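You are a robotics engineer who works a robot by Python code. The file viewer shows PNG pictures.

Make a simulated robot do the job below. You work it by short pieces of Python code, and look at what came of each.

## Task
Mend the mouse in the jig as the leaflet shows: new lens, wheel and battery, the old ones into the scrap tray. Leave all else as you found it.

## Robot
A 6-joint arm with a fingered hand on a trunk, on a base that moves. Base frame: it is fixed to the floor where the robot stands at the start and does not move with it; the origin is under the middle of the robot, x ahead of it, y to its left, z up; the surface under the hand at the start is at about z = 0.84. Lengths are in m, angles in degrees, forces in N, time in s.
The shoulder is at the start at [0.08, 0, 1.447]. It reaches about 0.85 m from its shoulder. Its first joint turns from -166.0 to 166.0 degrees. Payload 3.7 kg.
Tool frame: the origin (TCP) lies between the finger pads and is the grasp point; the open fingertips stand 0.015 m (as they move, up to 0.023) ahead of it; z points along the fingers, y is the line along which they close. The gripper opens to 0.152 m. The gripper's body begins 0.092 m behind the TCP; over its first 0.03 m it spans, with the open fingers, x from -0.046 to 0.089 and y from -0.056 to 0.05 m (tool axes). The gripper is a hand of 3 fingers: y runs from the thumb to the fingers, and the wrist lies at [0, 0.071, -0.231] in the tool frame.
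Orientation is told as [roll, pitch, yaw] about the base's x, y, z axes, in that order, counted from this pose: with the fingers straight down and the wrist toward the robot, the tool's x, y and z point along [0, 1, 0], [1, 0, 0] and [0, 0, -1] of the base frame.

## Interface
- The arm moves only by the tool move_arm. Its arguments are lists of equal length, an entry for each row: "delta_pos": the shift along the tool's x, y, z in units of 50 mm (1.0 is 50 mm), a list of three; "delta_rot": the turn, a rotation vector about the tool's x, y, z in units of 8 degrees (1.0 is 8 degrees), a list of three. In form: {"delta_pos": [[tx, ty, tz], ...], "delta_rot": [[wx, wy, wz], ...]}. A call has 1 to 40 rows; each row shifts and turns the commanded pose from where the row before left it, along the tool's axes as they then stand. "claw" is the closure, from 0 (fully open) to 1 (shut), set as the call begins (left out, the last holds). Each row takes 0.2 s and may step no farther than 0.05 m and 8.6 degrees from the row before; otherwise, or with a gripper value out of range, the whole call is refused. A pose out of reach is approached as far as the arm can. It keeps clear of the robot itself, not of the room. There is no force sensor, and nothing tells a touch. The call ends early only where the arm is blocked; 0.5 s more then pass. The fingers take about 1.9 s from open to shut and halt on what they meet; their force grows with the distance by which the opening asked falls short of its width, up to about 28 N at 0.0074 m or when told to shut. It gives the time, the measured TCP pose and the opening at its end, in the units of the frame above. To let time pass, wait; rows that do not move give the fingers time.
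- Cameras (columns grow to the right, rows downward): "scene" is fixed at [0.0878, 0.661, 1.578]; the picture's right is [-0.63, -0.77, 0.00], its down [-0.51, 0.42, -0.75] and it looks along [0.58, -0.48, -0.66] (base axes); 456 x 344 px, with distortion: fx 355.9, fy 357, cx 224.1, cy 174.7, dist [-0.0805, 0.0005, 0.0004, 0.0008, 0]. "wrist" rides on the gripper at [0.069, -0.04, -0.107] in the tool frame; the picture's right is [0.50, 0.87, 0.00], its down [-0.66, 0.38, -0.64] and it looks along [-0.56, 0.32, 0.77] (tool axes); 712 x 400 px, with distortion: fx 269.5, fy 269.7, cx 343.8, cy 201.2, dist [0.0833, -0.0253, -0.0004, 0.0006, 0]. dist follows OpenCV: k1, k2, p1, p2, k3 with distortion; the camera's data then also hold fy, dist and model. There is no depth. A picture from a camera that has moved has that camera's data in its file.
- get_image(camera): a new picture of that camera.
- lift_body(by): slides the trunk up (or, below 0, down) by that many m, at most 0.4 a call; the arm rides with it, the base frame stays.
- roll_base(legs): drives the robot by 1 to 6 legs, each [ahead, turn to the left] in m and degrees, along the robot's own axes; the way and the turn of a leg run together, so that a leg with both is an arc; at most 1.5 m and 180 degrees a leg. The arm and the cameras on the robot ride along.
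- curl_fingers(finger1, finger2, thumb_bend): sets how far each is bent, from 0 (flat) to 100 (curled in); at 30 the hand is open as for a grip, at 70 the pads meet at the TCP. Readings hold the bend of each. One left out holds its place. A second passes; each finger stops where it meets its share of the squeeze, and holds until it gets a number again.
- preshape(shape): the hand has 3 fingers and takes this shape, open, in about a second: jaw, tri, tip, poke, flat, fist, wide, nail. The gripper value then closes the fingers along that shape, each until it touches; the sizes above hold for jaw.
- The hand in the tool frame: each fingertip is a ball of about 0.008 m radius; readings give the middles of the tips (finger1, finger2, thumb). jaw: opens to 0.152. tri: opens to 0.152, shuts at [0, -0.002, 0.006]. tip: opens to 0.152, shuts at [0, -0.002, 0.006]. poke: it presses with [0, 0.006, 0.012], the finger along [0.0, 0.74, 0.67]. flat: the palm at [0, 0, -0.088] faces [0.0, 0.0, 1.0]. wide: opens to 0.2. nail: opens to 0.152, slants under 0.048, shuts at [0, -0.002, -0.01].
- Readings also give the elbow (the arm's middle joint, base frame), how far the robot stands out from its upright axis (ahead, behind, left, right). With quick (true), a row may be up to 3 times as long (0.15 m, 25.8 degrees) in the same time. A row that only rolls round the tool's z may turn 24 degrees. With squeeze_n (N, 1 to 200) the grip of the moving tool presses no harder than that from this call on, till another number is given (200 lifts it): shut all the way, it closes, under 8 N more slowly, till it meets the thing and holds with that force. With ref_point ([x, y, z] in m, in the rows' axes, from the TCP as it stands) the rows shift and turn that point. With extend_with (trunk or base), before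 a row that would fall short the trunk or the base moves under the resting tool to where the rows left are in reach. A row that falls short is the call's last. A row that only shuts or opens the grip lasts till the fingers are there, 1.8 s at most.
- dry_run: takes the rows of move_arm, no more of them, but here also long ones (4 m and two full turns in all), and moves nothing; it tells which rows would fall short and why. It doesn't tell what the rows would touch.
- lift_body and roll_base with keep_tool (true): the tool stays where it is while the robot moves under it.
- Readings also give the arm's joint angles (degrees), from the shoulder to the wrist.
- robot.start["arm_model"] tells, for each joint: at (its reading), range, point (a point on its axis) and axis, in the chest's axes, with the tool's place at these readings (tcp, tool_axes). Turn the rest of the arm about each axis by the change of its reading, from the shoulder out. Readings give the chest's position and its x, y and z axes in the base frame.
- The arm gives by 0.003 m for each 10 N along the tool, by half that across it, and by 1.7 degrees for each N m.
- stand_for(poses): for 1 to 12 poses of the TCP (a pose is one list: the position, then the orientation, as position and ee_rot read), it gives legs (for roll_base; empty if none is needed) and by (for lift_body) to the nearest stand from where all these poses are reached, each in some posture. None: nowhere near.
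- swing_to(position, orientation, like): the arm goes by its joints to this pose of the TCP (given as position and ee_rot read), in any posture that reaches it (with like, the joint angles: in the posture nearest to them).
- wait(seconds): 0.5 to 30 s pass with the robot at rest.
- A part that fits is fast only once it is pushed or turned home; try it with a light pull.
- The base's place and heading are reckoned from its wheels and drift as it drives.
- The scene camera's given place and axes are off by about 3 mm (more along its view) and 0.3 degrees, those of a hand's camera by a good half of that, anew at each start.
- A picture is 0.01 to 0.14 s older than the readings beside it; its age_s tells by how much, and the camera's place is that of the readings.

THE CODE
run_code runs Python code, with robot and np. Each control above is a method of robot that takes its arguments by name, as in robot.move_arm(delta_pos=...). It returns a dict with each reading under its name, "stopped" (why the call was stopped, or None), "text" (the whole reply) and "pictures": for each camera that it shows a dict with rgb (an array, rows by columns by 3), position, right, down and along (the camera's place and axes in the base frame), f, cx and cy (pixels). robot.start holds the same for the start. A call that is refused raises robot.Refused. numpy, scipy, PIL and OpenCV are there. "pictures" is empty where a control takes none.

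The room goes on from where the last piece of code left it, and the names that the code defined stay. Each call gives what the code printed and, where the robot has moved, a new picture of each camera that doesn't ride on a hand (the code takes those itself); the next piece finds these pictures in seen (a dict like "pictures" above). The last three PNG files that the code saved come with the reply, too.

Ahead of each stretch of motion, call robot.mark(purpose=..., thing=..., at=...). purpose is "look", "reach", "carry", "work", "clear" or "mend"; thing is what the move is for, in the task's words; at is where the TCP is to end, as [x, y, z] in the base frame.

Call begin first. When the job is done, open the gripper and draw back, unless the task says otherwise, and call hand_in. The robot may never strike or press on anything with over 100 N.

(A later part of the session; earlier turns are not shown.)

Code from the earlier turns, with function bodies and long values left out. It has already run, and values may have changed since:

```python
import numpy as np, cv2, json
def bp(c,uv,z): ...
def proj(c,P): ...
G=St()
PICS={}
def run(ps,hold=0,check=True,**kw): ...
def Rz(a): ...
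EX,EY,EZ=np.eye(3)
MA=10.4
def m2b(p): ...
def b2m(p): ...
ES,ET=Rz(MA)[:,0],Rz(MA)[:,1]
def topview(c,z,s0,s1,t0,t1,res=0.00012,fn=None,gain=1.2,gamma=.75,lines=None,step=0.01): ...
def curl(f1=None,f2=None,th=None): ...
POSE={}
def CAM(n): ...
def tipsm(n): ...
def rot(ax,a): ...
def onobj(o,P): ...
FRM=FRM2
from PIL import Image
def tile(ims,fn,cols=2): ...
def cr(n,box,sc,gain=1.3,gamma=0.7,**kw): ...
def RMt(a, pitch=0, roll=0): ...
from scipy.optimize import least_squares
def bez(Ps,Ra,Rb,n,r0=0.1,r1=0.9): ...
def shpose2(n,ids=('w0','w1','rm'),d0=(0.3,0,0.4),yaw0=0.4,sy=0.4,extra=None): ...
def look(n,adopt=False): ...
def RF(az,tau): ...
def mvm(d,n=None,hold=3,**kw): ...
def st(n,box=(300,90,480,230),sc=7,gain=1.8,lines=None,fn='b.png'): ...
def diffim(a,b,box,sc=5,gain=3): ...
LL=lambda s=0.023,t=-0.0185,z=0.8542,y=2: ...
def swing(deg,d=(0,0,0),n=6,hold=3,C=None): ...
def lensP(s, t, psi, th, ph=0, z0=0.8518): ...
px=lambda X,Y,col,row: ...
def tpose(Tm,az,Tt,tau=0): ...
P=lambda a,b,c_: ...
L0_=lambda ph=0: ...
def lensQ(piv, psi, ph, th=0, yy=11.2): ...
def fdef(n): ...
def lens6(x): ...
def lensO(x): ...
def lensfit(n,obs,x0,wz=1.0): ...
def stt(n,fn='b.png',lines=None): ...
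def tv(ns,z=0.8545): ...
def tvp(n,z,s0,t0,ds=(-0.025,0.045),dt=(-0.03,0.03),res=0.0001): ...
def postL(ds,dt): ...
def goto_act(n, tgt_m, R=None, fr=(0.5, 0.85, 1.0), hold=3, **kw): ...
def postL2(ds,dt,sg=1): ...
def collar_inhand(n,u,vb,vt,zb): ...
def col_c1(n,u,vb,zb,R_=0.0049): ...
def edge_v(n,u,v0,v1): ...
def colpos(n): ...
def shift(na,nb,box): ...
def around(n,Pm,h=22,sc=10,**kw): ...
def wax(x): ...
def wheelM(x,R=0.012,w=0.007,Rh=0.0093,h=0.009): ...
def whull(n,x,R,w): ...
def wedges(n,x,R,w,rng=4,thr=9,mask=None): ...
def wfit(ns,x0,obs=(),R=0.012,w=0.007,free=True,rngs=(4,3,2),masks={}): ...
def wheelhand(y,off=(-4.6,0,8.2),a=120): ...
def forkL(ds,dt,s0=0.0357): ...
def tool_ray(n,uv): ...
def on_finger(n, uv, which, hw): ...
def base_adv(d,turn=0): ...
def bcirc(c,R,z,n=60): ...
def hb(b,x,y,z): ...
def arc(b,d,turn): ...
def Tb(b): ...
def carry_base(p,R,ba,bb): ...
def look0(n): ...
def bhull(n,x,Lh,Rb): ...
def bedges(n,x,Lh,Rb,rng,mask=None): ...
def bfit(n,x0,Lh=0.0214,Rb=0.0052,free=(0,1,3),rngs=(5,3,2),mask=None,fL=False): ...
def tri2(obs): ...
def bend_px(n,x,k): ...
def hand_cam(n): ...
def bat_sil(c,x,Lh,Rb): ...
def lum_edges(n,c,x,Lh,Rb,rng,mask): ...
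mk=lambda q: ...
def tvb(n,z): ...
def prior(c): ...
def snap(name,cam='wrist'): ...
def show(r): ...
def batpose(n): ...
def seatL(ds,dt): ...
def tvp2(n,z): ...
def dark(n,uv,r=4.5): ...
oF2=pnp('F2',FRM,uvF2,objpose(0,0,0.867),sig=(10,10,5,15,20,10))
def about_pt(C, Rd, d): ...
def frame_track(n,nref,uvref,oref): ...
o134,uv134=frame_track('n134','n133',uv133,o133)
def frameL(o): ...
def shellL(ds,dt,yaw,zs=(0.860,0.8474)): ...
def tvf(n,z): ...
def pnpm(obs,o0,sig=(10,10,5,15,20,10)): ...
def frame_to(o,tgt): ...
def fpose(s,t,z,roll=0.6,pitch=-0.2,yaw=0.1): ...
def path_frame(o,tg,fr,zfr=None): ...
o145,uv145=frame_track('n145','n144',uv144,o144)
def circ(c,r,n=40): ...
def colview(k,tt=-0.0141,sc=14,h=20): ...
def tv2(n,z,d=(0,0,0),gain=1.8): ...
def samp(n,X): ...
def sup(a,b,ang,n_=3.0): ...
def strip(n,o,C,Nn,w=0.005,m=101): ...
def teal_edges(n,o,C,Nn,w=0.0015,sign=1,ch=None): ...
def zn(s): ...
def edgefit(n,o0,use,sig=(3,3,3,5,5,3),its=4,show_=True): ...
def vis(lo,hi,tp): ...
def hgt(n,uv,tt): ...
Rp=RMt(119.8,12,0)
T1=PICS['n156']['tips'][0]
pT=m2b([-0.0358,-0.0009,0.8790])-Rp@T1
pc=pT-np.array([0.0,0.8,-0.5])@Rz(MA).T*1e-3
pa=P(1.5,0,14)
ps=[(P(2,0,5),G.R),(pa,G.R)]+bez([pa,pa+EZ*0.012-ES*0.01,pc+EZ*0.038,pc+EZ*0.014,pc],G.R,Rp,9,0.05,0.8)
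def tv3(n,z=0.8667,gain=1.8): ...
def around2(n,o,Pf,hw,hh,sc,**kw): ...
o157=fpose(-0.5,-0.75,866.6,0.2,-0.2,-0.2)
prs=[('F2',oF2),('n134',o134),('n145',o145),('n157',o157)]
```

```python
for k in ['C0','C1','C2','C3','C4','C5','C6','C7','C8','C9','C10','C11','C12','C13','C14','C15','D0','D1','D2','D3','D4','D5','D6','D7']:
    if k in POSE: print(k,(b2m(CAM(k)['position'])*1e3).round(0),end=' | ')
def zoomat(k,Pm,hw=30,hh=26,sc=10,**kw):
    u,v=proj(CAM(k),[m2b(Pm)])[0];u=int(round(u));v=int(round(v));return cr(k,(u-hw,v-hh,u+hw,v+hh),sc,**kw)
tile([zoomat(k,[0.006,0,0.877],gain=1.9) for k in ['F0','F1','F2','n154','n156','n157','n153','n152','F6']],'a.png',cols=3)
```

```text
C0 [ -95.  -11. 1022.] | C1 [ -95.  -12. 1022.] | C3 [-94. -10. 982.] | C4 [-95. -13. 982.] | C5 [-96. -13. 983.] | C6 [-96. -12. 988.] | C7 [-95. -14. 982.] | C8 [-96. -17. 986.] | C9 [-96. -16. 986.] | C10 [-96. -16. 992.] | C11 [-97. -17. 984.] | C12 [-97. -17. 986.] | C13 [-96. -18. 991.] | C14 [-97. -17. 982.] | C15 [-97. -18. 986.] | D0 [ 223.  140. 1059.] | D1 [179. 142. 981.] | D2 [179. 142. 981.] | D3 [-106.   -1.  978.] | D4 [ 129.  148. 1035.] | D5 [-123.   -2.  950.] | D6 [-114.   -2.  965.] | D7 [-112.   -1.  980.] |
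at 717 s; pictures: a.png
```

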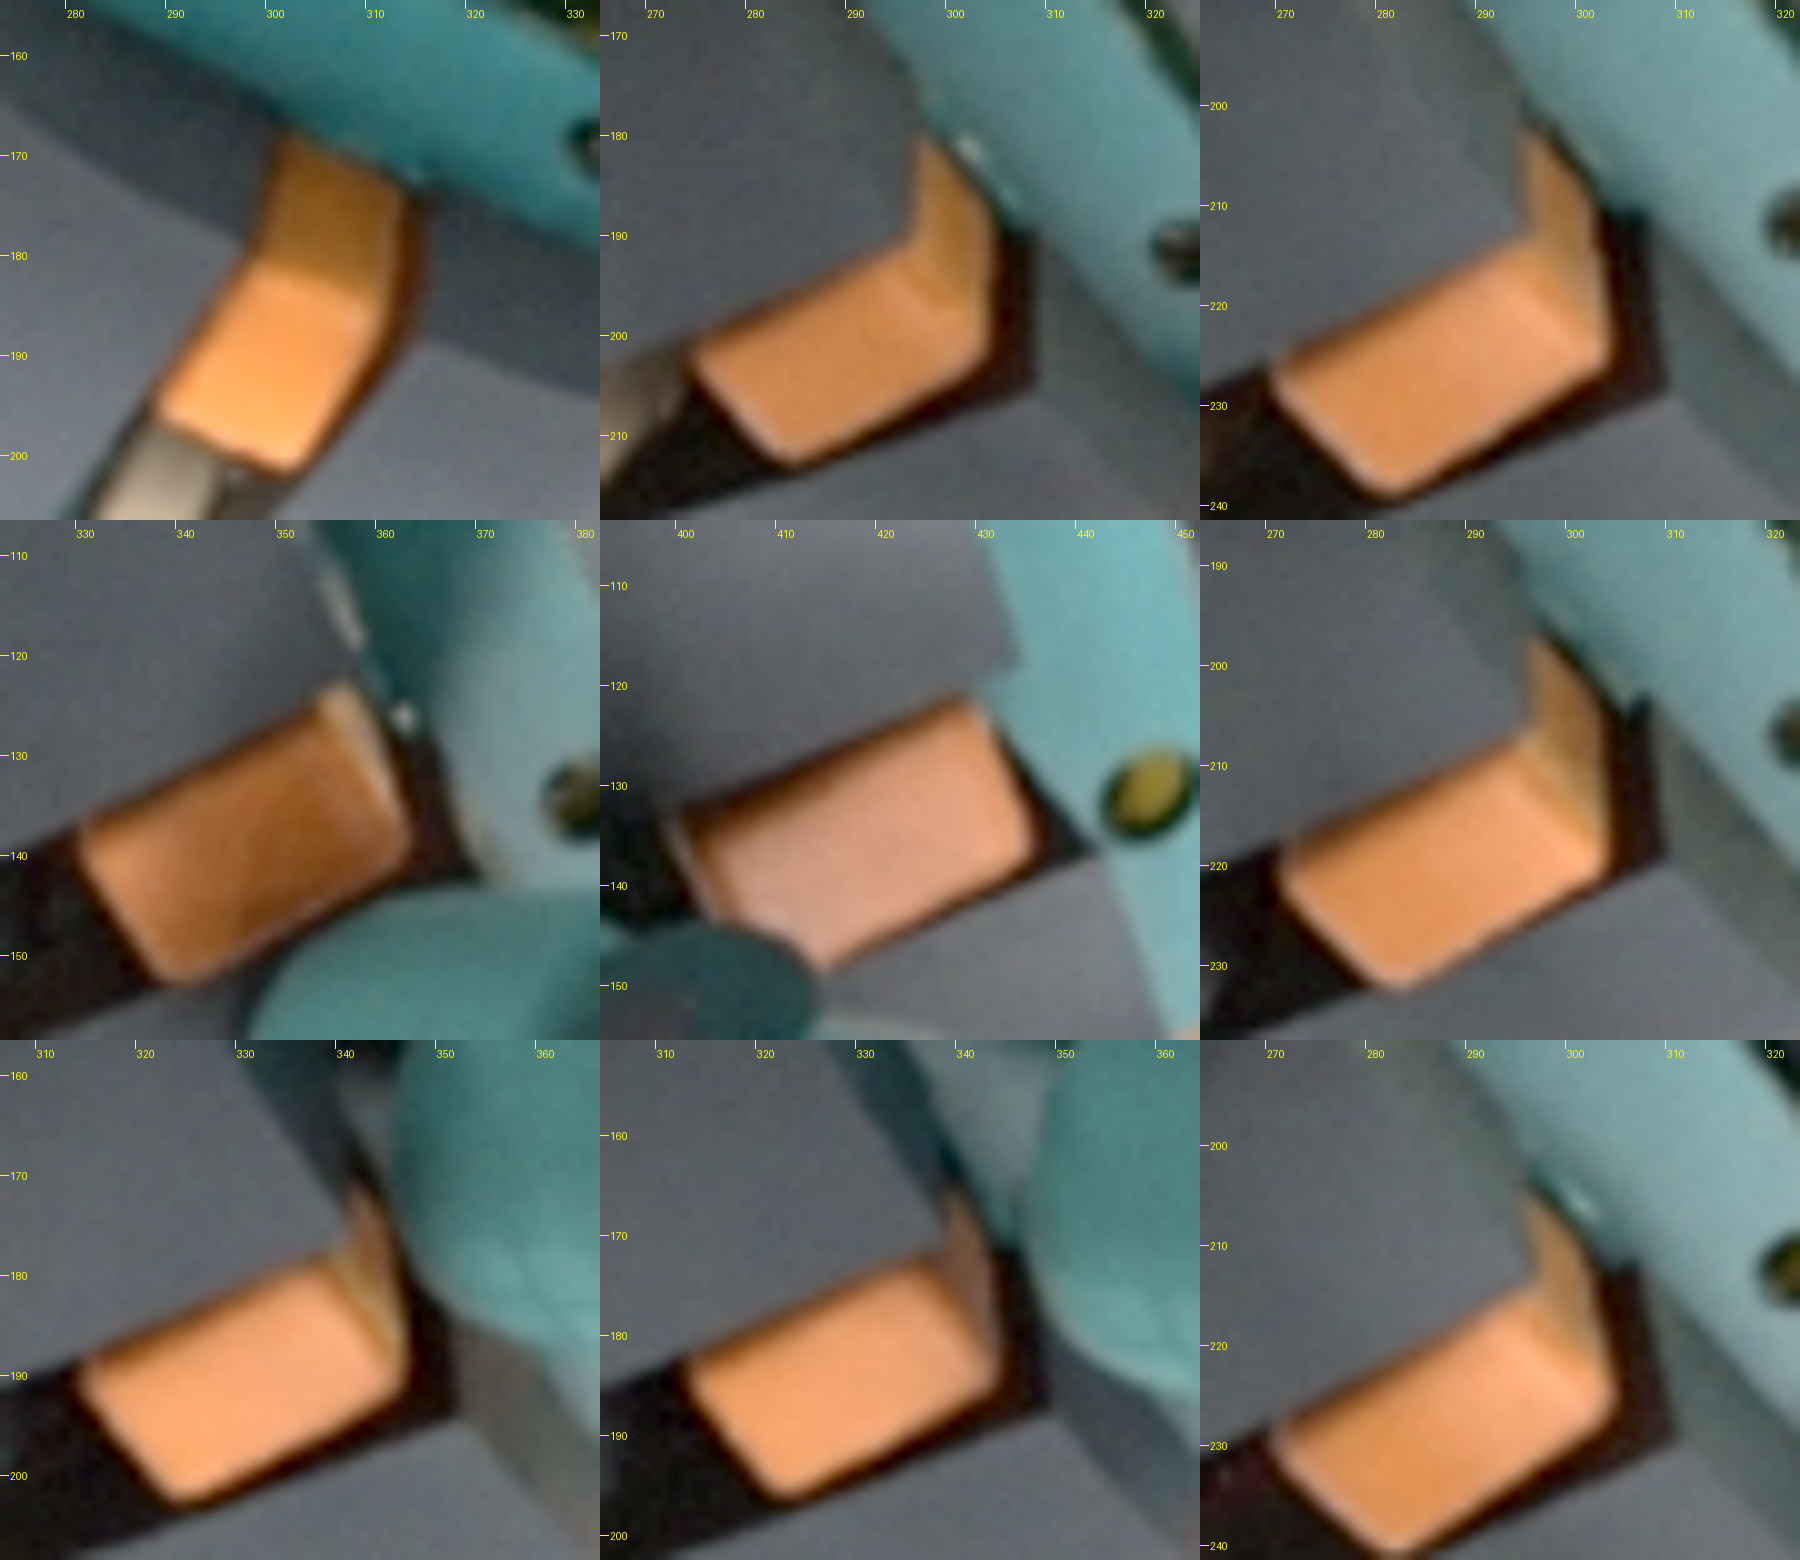

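```python
def holepose(k,z=0.8667,yaw=None):
    o=(m2b([0,0,z]),Rz(MA));uR,uL=proj(CAM(k),onobj(o,[FRM['hR'],FRM['hL']]))
    a=b2m(bp(CAM(k),[dark(k,uR)],z)[0]);b=b2m(bp(CAM(k),[dark(k,uL,3.8)],z)[0]);print(k,'holes',(a*1e3).round(2),(b*1e3).round(2))
    m=(a+b)/2;return m2b([m[0]+0.0047,m[1],z]),Rz(MA)
HP={k:holepose(k) for k in ['F0','F1','F2','n154','n156','n157']}
def tri(obs):
    f=lambda X:np.concatenate([proj(CAM(k),onobj(HP[k],[X*1e-3]))[0]-np.array(u) for k,u in obs.items()])
    s_=least_squares(f,np.array([0,0,10.]));return s_.x.round(2),s_.fun.round(1)
print('LT0',tri(dict(F0=(315,188),F1=(309,205.3),F2=(309.4,229))))
print('RT0',tri(dict(F0=(298.5,179),F1=(296,189.5),F2=(295.3,213))))
print('dRL0',tri(dict(F0=(311.7,186.5),F1=(304.7,201.3),F2=(304,225.5))))
print('dFL0',tri(dict(F0=(302,202.3),F1=(285,213.5),F2=(281.5,239.7))))
print('LT',tri(dict(n156=(442.3,137),n157=(310.4,219.7))))
print('RT',tri(dict(n156=(434.3,118),n157=(296.5,206.8))))
print('dRL',tri(dict(n156=(436.3,137),n157=(304.5,220),n154=(364,140))))
print('dFL',tri(dict(n156=(415,149),n157=(283.3,233),n154=(340,153.5))))
```

```text
F0 holes [ -4.82 -13.35 866.7 ] [ -4.54  14.39 866.7 ]
F1 holes [ -4.79 -13.51 866.7 ] [ -4.43  14.51 866.7 ]
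F2 holes [ -4.85 -13.61 866.7 ] [ -4.65  14.29 866.7 ]
n154 holes [ -5.23 -14.46 866.7 ] [ -5.36  13.66 866.7 ]
n156 holes [ -5.61 -14.04 866.7 ] [ -5.35  13.69 866.7 ]
n157 holes [ -5.59 -14.31 866.7 ] [ -5.34  13.68 866.7 ]
LT0 (array([ 1.2 ,  5.23, 18.87]), array([ 0. ,  0.3, -0. ,  0.2,  0. , -0.4]))
RT0 (array([ 1.92, -5.29, 16.21]), array([-0.1,  0.1,  0.5,  0.7, -0.4, -0.6]))
dRL0 (array([ 2.99,  3.65, 16.03]), array([-0. , -0.1, -0.1,  0.7,  0. , -0.6]))
dFL0 (array([16.39,  3.58, 16.73]), array([ 0. , -0.1, -0.3,  0.1,  0.2, -0. ]))
LT (array([ 0.86,  5.17, 16.13]), array([ 0.2,  0.3, -0.2, -0.3]))
RT (array([ 1.25, -6.04, 17.11]), array([ 0.2,  0.3, -0.2, -0.3]))
dRL (array([ 3.18,  3.7 , 16.09]), array([ 0.2,  0.3,  0.2, -0.2, -0.5, -0.2]))
dFL (array([14.47,  1.04, 20.89]), array([-0.9,  0.9, -0.3,  0.9,  1.4, -1.8]))
at 717 s; pictures: none, as the robot has not moved
```

```python
tile([zoomat(k,[0.015,0,0.875],62,55,7,gain=1.9) for k in ['C0','C4','D3','D6']],'a.png',cols=2)
tile([zoomat(k,[0.0,0,0.875],45,35,10,gain=1.9) for k in ['D0','D4']]+[zoomat(k,[0.025,-0.015,0.872],64,50,7,gain=1.9) for k in ['n157','n156']],'b.png',cols=2)
```

```text
at 717 s; pictures: a.png, b.png
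```

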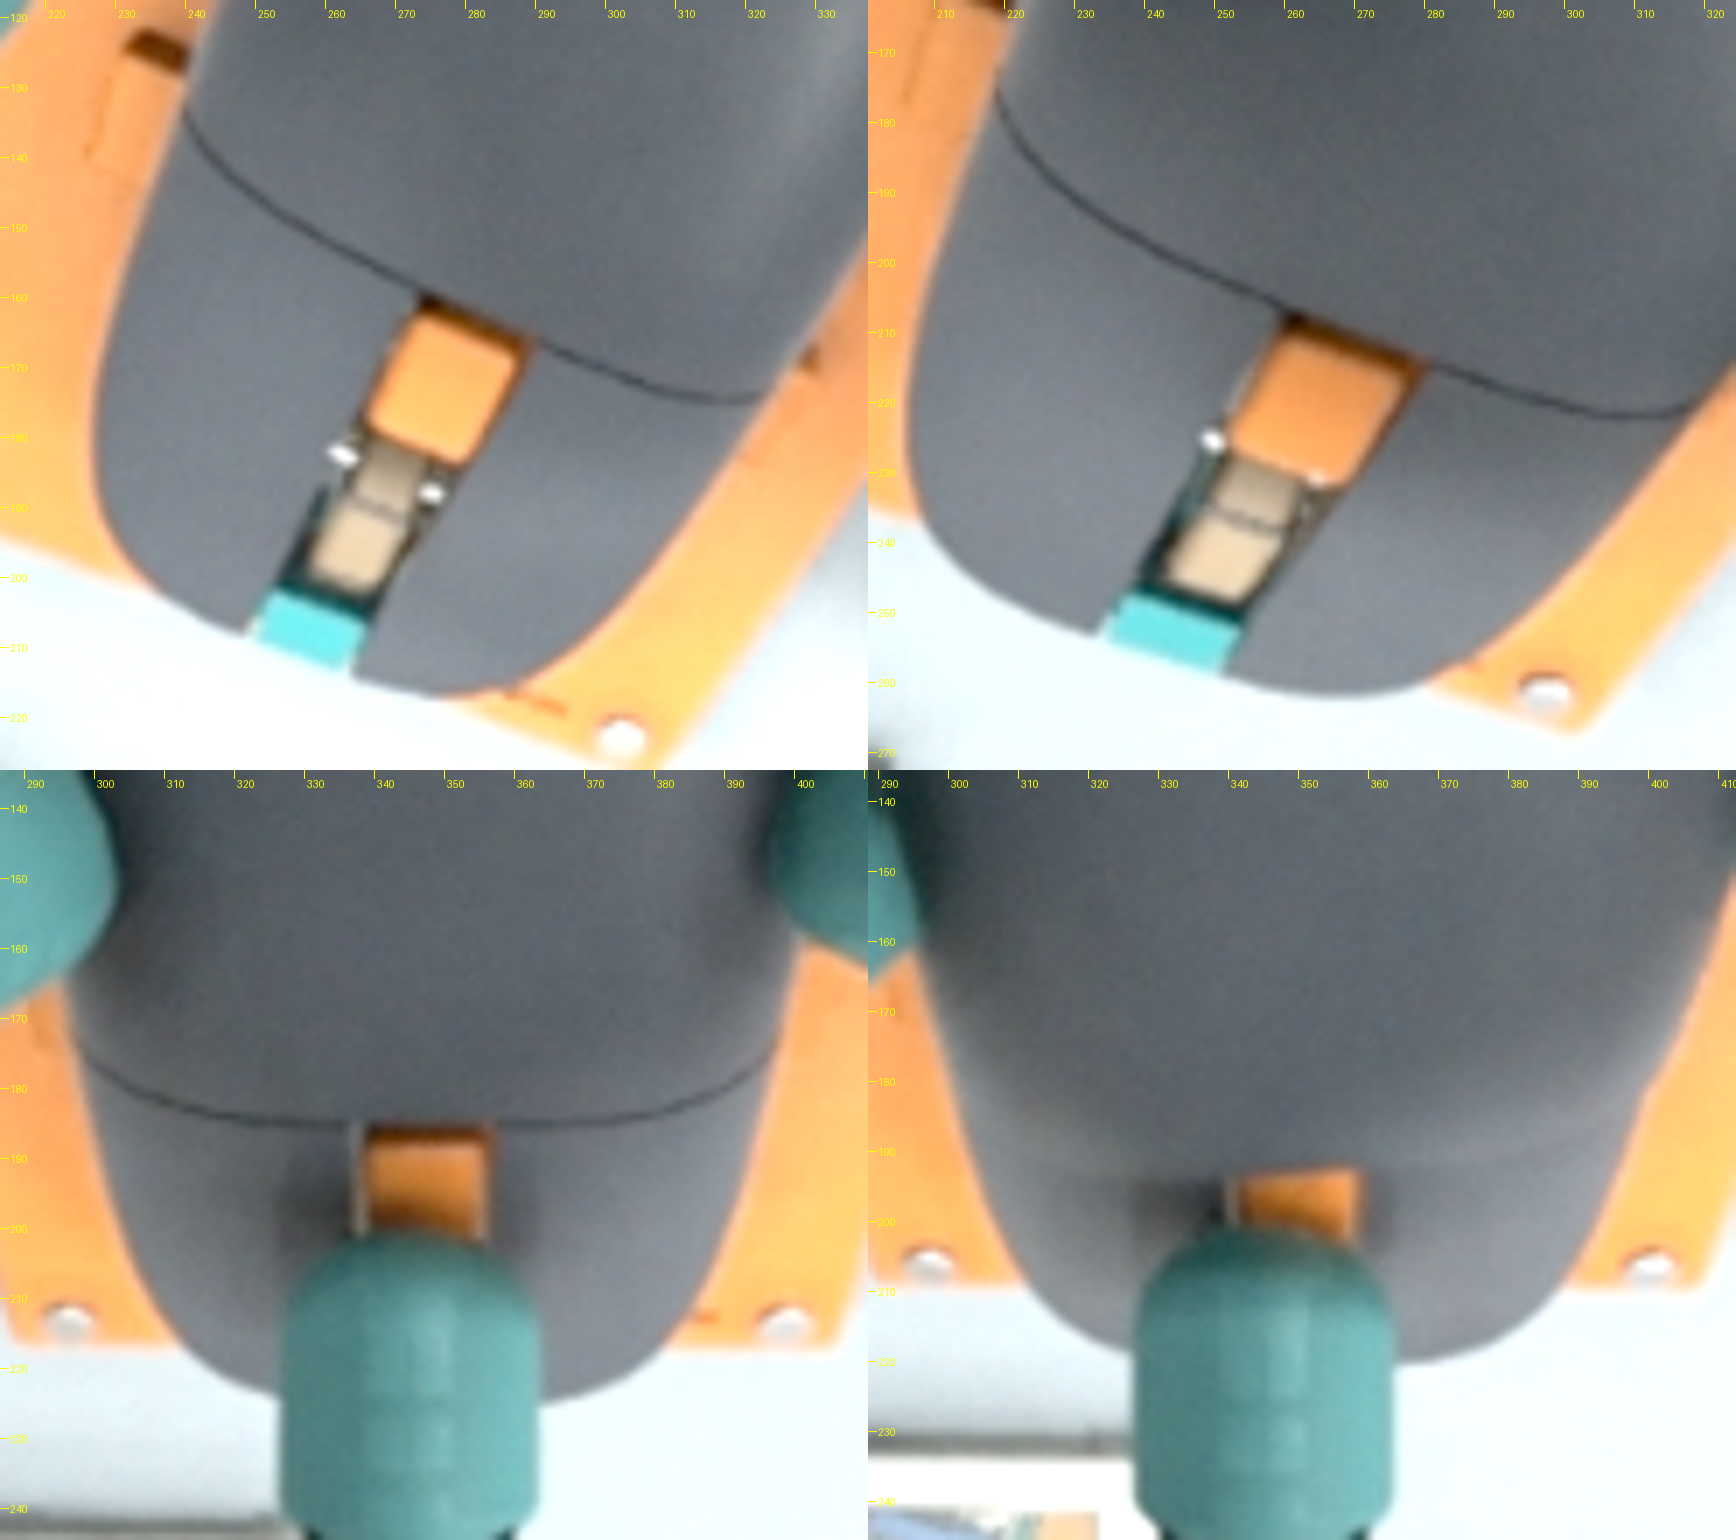

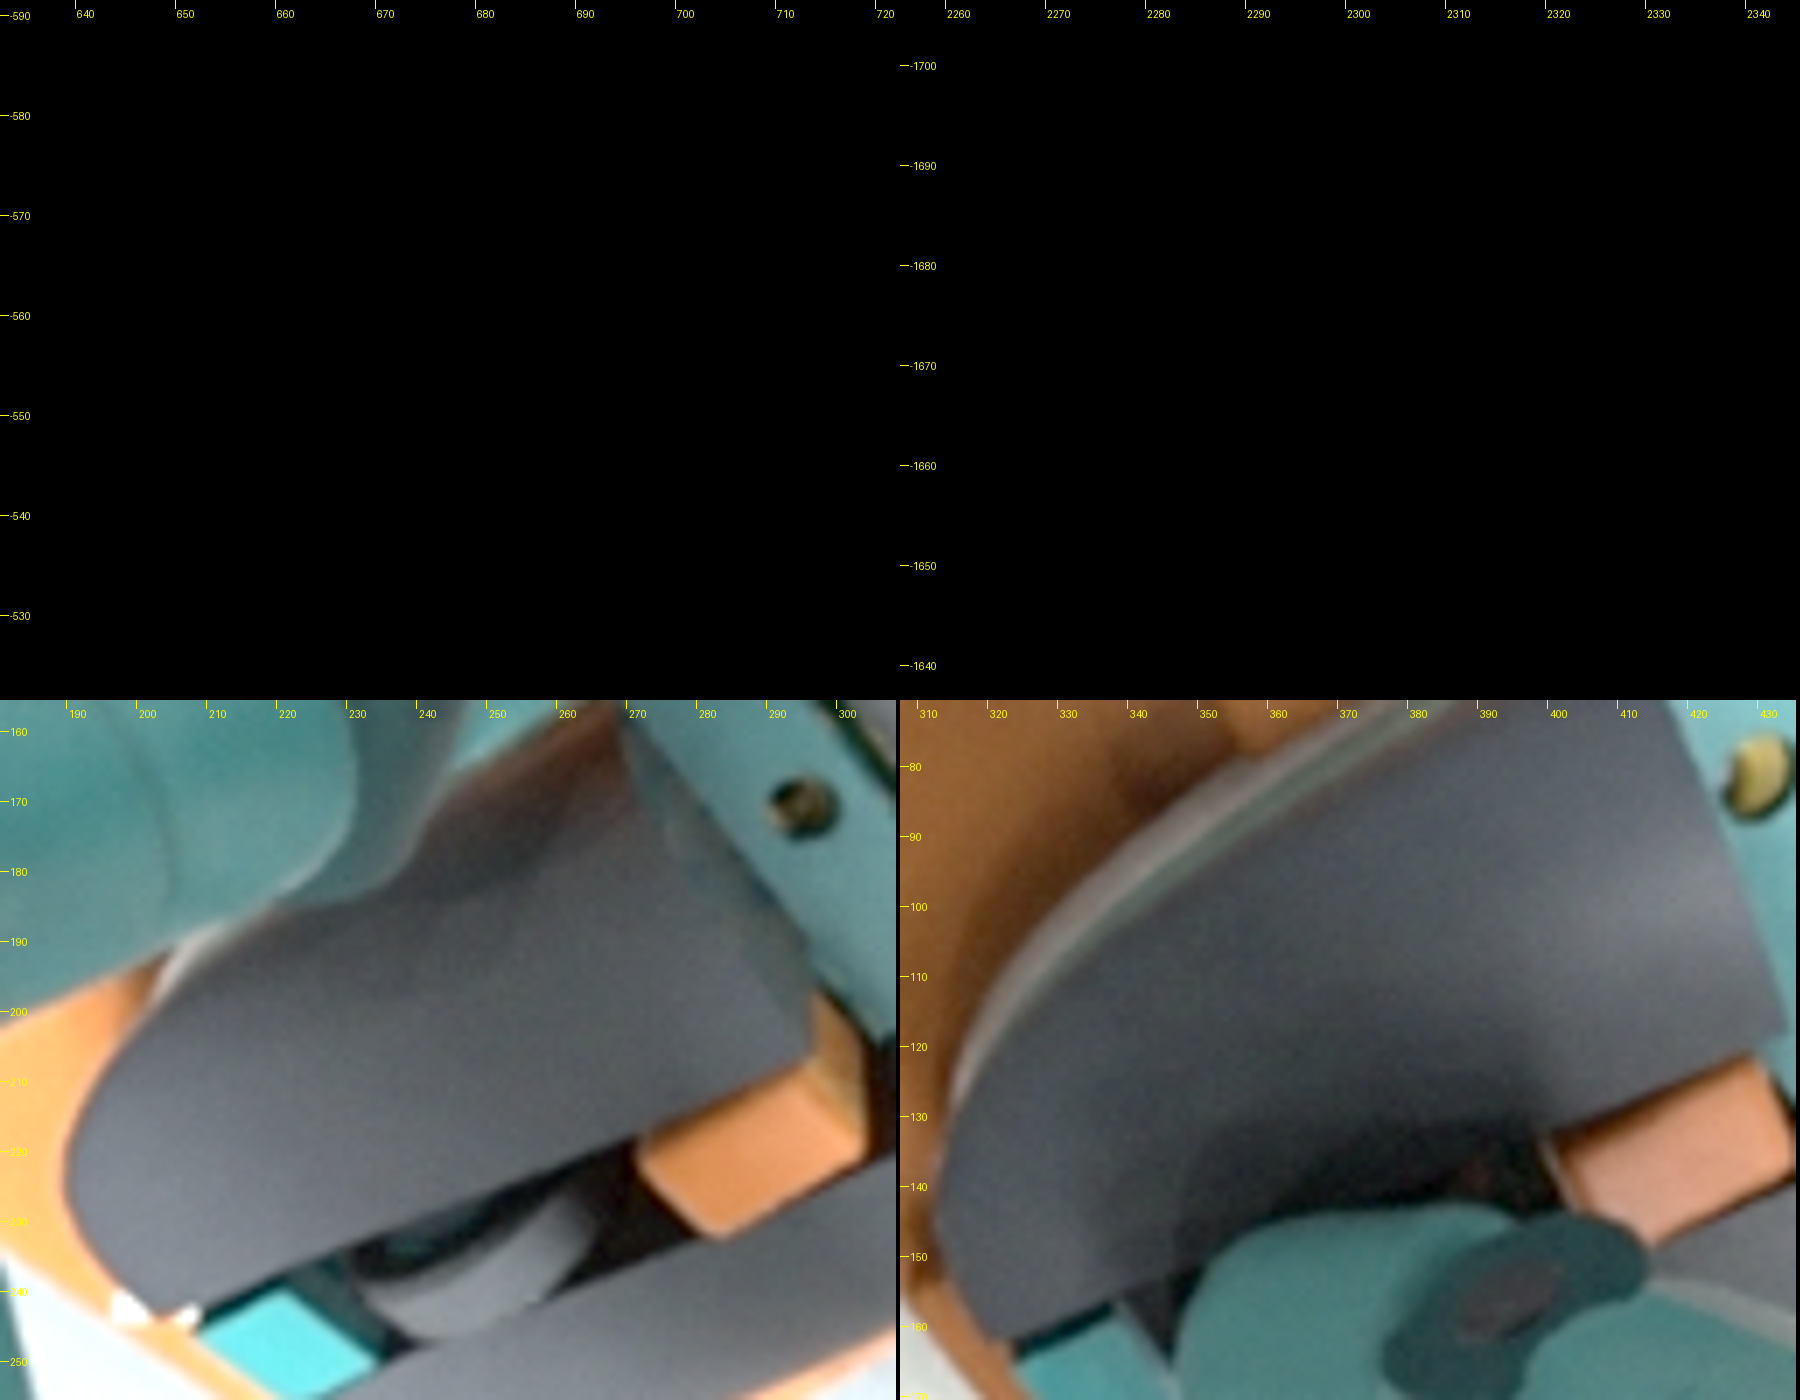

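```python
import types
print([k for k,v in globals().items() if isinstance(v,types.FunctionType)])
def wl(k,ds,dt,R=0.0115,zc=0.864,sc_=0.038,hw=0.0035):
    a=np.linspace(-0.3,np.pi+0.3,40);out=[]
    for tt in (-hw,hw): out.append((m2b(np.c_[sc_+ds*1e-3+R*np.cos(a),np.full(40,tt+dt*1e-3),zc+R*np.sin(a)]),'red'))
    return out
sh={'F2':(0.05,0.4),'n125':(-0.4,-0.4),'n153':(-0.35,-0.72),'n154':(-0.5,-0.4),'n155':(0.24,-1.3),'n157':(-0.7,-0.4)}
tile([zoomat(k,[0.038,0,0.870],30,26,10,gain=2.2,lines=wl(k,*d)) for k,d in sh.items()],'a.png',cols=3)
```

```text
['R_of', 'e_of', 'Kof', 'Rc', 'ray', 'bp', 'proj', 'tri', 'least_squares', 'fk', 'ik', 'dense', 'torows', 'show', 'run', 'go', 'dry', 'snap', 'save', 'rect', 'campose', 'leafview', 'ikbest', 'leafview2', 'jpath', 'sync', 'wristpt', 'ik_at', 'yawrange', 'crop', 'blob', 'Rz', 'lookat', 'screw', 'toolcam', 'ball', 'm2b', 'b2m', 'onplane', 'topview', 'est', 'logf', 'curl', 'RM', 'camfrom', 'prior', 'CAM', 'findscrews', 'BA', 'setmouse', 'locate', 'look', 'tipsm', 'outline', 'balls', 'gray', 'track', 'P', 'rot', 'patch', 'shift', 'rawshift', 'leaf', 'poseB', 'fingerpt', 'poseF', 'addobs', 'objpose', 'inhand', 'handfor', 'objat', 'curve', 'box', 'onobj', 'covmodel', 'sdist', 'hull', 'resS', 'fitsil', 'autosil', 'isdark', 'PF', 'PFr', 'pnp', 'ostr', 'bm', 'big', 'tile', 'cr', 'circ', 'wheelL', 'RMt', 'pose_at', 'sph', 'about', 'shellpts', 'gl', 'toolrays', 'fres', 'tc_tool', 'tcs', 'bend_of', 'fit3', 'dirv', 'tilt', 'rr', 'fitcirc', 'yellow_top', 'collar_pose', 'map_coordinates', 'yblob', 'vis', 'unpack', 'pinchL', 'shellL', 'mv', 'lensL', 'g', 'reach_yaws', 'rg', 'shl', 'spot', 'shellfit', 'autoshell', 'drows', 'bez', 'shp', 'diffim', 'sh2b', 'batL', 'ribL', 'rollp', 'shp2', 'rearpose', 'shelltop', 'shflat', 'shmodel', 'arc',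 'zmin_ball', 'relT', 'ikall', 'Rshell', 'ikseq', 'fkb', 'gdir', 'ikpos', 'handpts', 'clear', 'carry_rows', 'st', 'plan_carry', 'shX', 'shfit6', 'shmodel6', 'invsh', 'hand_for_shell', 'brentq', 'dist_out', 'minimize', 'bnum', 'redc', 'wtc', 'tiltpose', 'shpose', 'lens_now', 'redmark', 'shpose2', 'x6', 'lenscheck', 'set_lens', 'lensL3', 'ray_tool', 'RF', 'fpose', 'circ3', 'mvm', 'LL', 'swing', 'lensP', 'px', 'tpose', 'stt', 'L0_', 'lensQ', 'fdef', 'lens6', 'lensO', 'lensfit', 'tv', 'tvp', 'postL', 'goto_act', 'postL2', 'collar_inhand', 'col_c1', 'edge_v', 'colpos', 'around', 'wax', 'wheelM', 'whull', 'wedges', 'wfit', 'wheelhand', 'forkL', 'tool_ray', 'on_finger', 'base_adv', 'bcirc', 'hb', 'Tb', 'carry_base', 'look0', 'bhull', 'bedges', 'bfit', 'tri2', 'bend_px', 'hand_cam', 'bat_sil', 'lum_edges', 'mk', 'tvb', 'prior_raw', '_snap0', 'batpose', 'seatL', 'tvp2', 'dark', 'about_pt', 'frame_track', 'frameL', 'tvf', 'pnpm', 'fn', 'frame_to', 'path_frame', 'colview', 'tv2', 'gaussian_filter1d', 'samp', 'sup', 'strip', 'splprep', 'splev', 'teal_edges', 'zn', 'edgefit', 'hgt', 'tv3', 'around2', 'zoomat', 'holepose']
at 717 s; pictures: a.png
```

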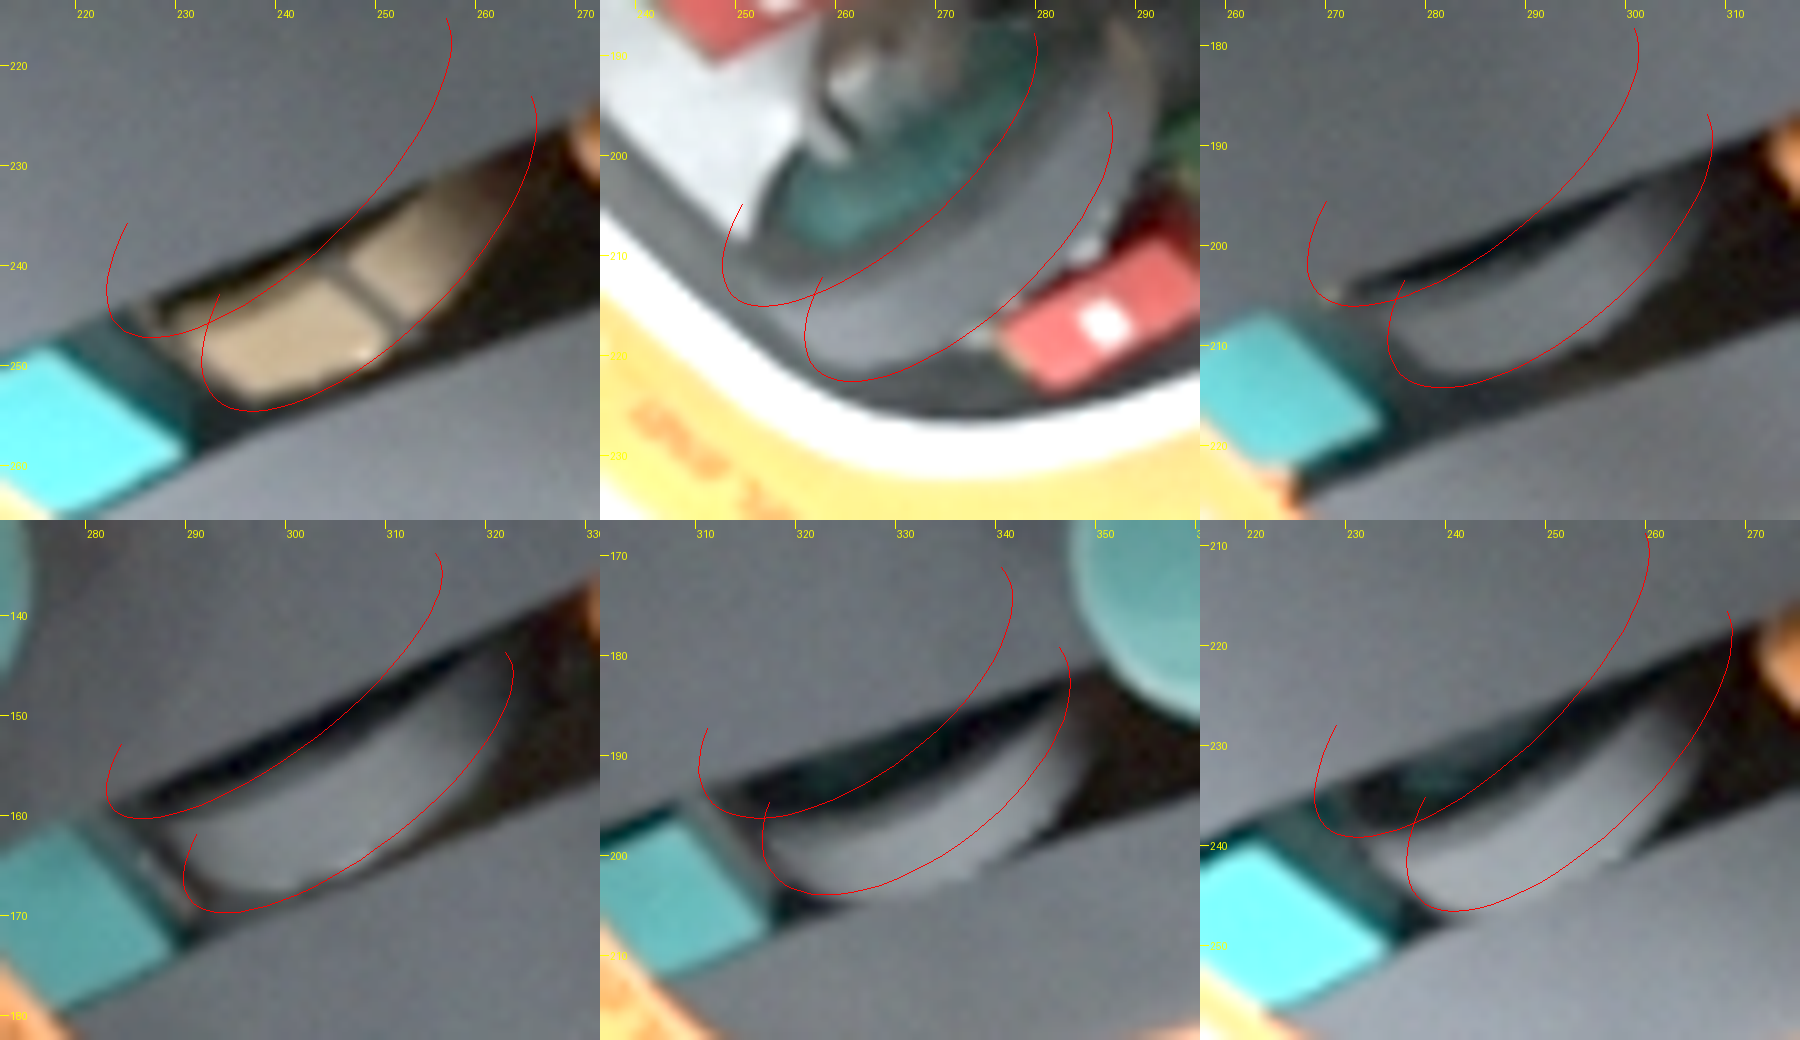

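```python
robot.mark(purpose='mend',thing='receiver',at=[float(x) for x in P(0,-0.5,-4.5)])
r=run([(P(0,-0.5,-1.5),G.R),(P(0,-0.5,-3),G.R),(P(0,-0.5,-4.5),G.R)],hold=3)
look('n158');print(tipsm('n158')*1e3)
Image.fromarray(cr('n158',(270,100,430,240),7,gain=1.8)).save('a.png')
```

```text
t 718.9 m [-23.4  -2.4 878.9] rot [ 10.3  -5.7 119.3] w 0.037 q [65.6, -4.6, 0.0, 103.8, -20.8, -70.2, -160.7] chest 1.4468 stopped None
  err mm (s,t,z) [ 1.3 -0.7  1. ] deg [-0.13 -0.24  0.07] tips r [ 8.9 78.3 46.7] z [6.4 6.1 5.4] bend [70.0, 33.0, 49.0]
n158 {'jFL': array([ 0.5, -0.7]), 'jRR': array([ 0.6, -1.4])}
 located n158 corr [ 0.5  0.3  0.1  0.1 -0.2 -0.4] cost 1.1 mouse frame [-0.024  -0.0017  0.8787] rot [ 10.27  -5.68 119.29] off G [0.8 0.1 0.7]
[[-33.9823  -1.6831 874.1952]
 [ 14.0526  65.4475 864.385 ]
 [ -2.3948 -42.3383 868.7557]]
at 719 s; pictures: scene, a.png
```

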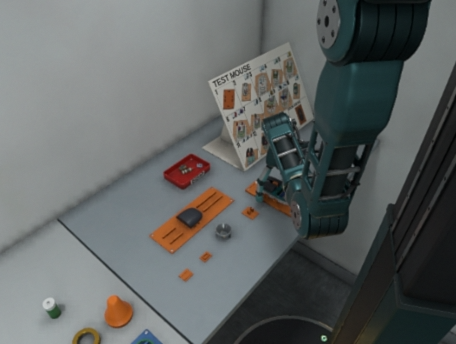

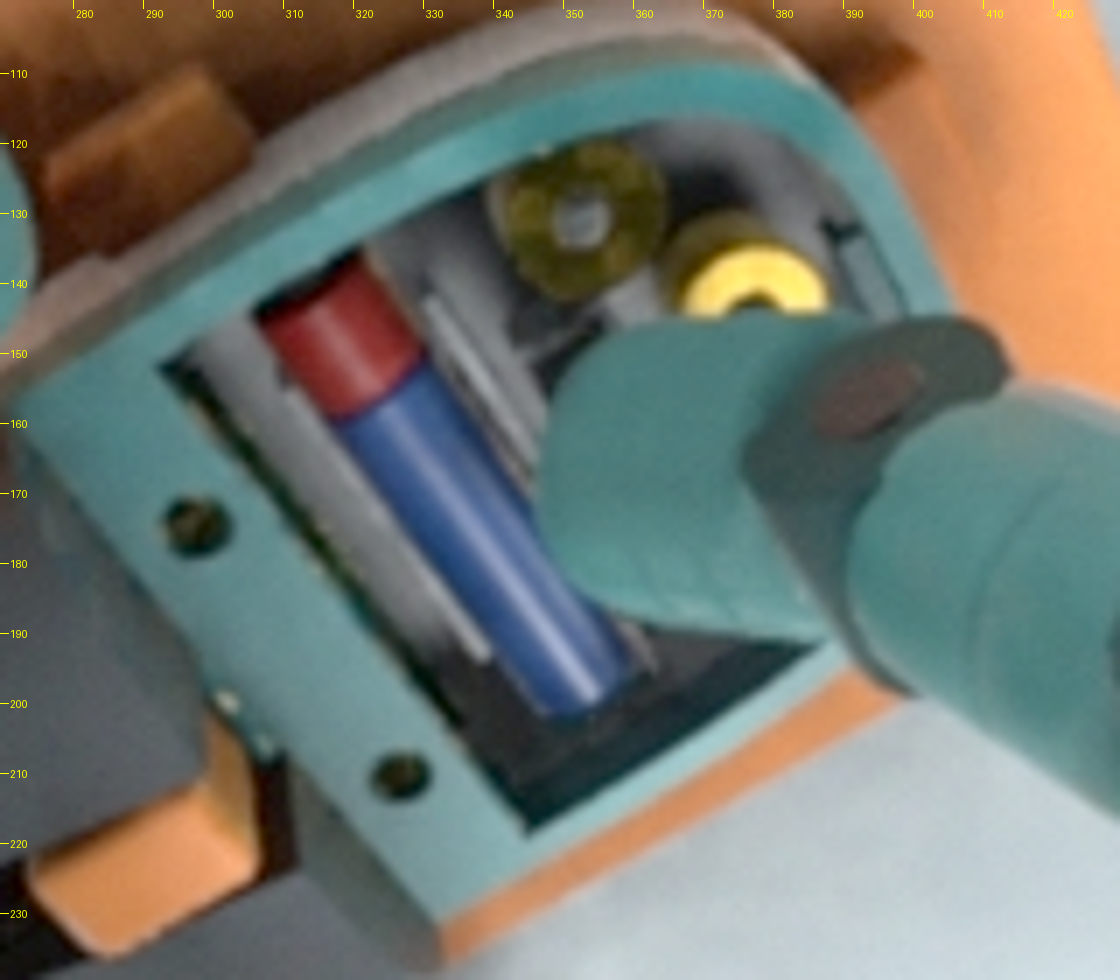

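```python
C=m2b([-0.032,-0.001,0.866])
ps=[about_pt(C,rot(ET,6.5*k),EZ*0.0036*kz) for k,kz in ((0.0,0.6),(0.35,1),(0.75,1),(1,1))]
robot.mark(purpose='reach',thing='frame',at=[float(x) for x in ps[-1][0]])
r=run(ps,hold=2,squeeze_n=14)
look('n159');print(tipsm('n159')*1e3)
p_,R_=POSE['n159'];print(b2m(p_+np.array([[-0.0365,0.021,0.006],[0,-0.0424,0.006]])@R_.T)*1e3)
Image.fromarray(cr('n159',(170,90,430,300),5)).save('a.png')
```

```text
t 720.6 m [-22.3   0.2 880.1] rot [ 15.8  -8.7 118.5] w 0.0376 q [62.1, -1.3, 0.0, 99.9, -25.3, -75.2, -159.6] chest 1.4469 stopped None
  err mm (s,t,z) [ 1.2  1.9 -0.5] deg [-0.14 -0.52 -0.03] tips r [10.2 78.3 46.7] z [8.1 6.1 5.4] bend [68.0, 33.0, 49.0]
n159 {'jFL': array([ 0.3, -0.1]), 'jRR': array([0.7, 0.2]), 'r1': array([-0.2,  0.2])}
 located n159 corr [ 0.2 -0.1 -0.1 -0.  -0.2  1.1] cost 1.4 mouse frame [-0.0227 -0.0001  0.8796] rot [ 15.72  -8.73 118.58] off G [ 0.4  1.7 -1.1]
[[-34.8743  -0.2636 875.0224]
 [ 13.5545  67.106  861.3604]
 [ -2.3769 -40.6764 867.4052]]
[[ -4.3585  36.2604 867.3049]
 [ -4.5125 -36.8953 867.46  ]]
at 721 s; pictures: scene, a.png
```

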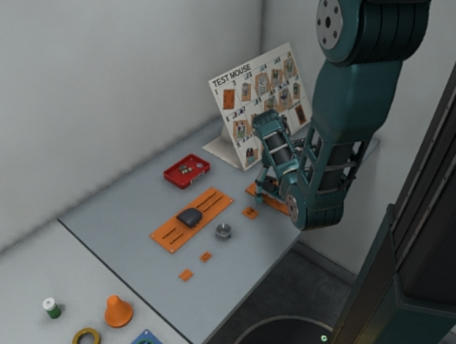

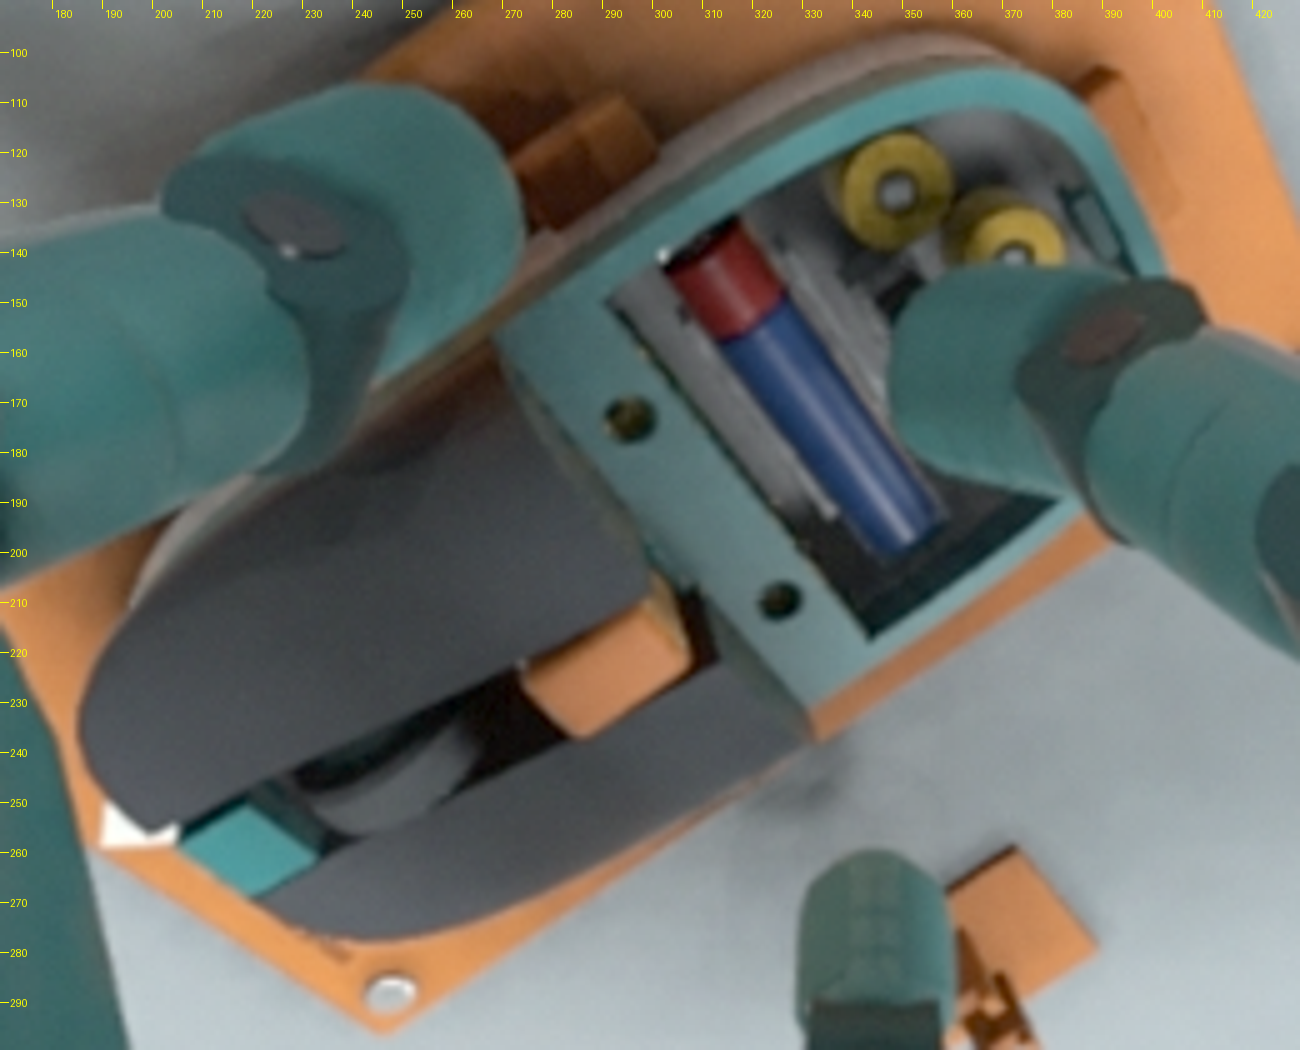

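```python
robot.mark(purpose='work',thing='frame',at=[float(x) for x in P(0,0,3.5)])
r=curl(68.3,54,52.7)
look('n160');print(tipsm('n160')*1e3)
r=run([(P(0,0,1.2),G.R),(P(0,0,2.4),G.R),(P(0,0,3.5),G.R)],hold=3)
look('n161');print(tipsm('n161')*1e3)
tile([cr(k,(180,90,430,300),4) for k in ['n160','n161']],'a.png')
for nm,b in dict(weight=(338,116,362,140),battery=(305,140,325,160),holeL=(318,202,333,217),nose=(206,250,234,270),jig=(240,280,256,296)).items(): print(nm,shift('n160','n161',b))
```

```text
t 722.0 m [-22.6  -0.  878.4] rot [ 15.7  -8.7 118.5] w 0.0353 q [62.1, -1.4, 0.0, 99.8, -25.2, -75.1, -159.6] chest 1.4475 stopped None
  err mm (s,t,z) [ 0.8  1.7 -2.2] deg [-0.1  -0.6  -0.04] tips r [12.1 45.9 43.4] z [6.5 9.  5.7] bend [68.0, 50.0, 52.0]
[(68.0, np.float64(0.0121), 0.0065), (50.0, np.float64(0.0459), 0.009), (52.0, np.float64(0.0434), 0.0057)]
n160 {'jFL': array([ 0.7, -1.8]), 'jRR': array([ 0.6, -1.6]), 'r1': array([-0.1, -1.2])}
 located n160 corr [ 0.6  0.4  0.6  0.4 -0.6  0.8] cost 4.7 mouse frame [-0.0227 -0.      0.8783] rot [ 15.58  -8.73 118.59] off G [ 0.4  1.7 -2.3]
[[-36.2611  -0.186  875.857 ]
 [ -2.9349  39.3181 862.5235]
 [ -3.4444 -37.4105 866.163 ]]
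t 723.5 m [-22.8   0.5 882.5] rot [ 15.4  -8.7 118.6] w 0.0336 q [62.2, -1.4, 0.0, 100.7, -25.0, -75.7, -160.1] chest 1.4475 stopped None
  err mm (s,t,z) [ 0.6  2.2 -1.6] deg [ 0.05 -0.86  0.01] tips r [12.1 39.8 40.8] z [6.5 8.6 5.8] bend [68.0, 53.0, 52.0]
n161 {'jFL': array([ 0.5, -0.1]), 'jRR': array([ 0.5, -0.2]), 'r1': array([-0.1,  0.3])}
 located n161 corr [ 0.2  0.  -0.1 -0.4  0.1  0.3] cost 2.1 mouse frame [-0.0228 -0.      0.882 ] rot [ 15.44  -8.71 118.62] off G [ 0.3  1.7 -2.2]
[[-36.3584  -0.1925 879.4474]
 [ -7.2561  34.8583 867.9947]
 [ -5.1882 -35.3954 870.2253]]
weight (np.float64(-2.125), np.float64(-3.0), 0.81)
battery (np.float64(-1.25), np.float64(-2.75), 0.97)
holeL (np.float64(-1.0), np.float64(-2.75), 0.98)
nose (np.float64(0.125), np.float64(-4.0), 0.99)
jig (np.float64(0.125), np.float64(-3.875), 0.86)
at 723 s; pictures: scene, a.png
```

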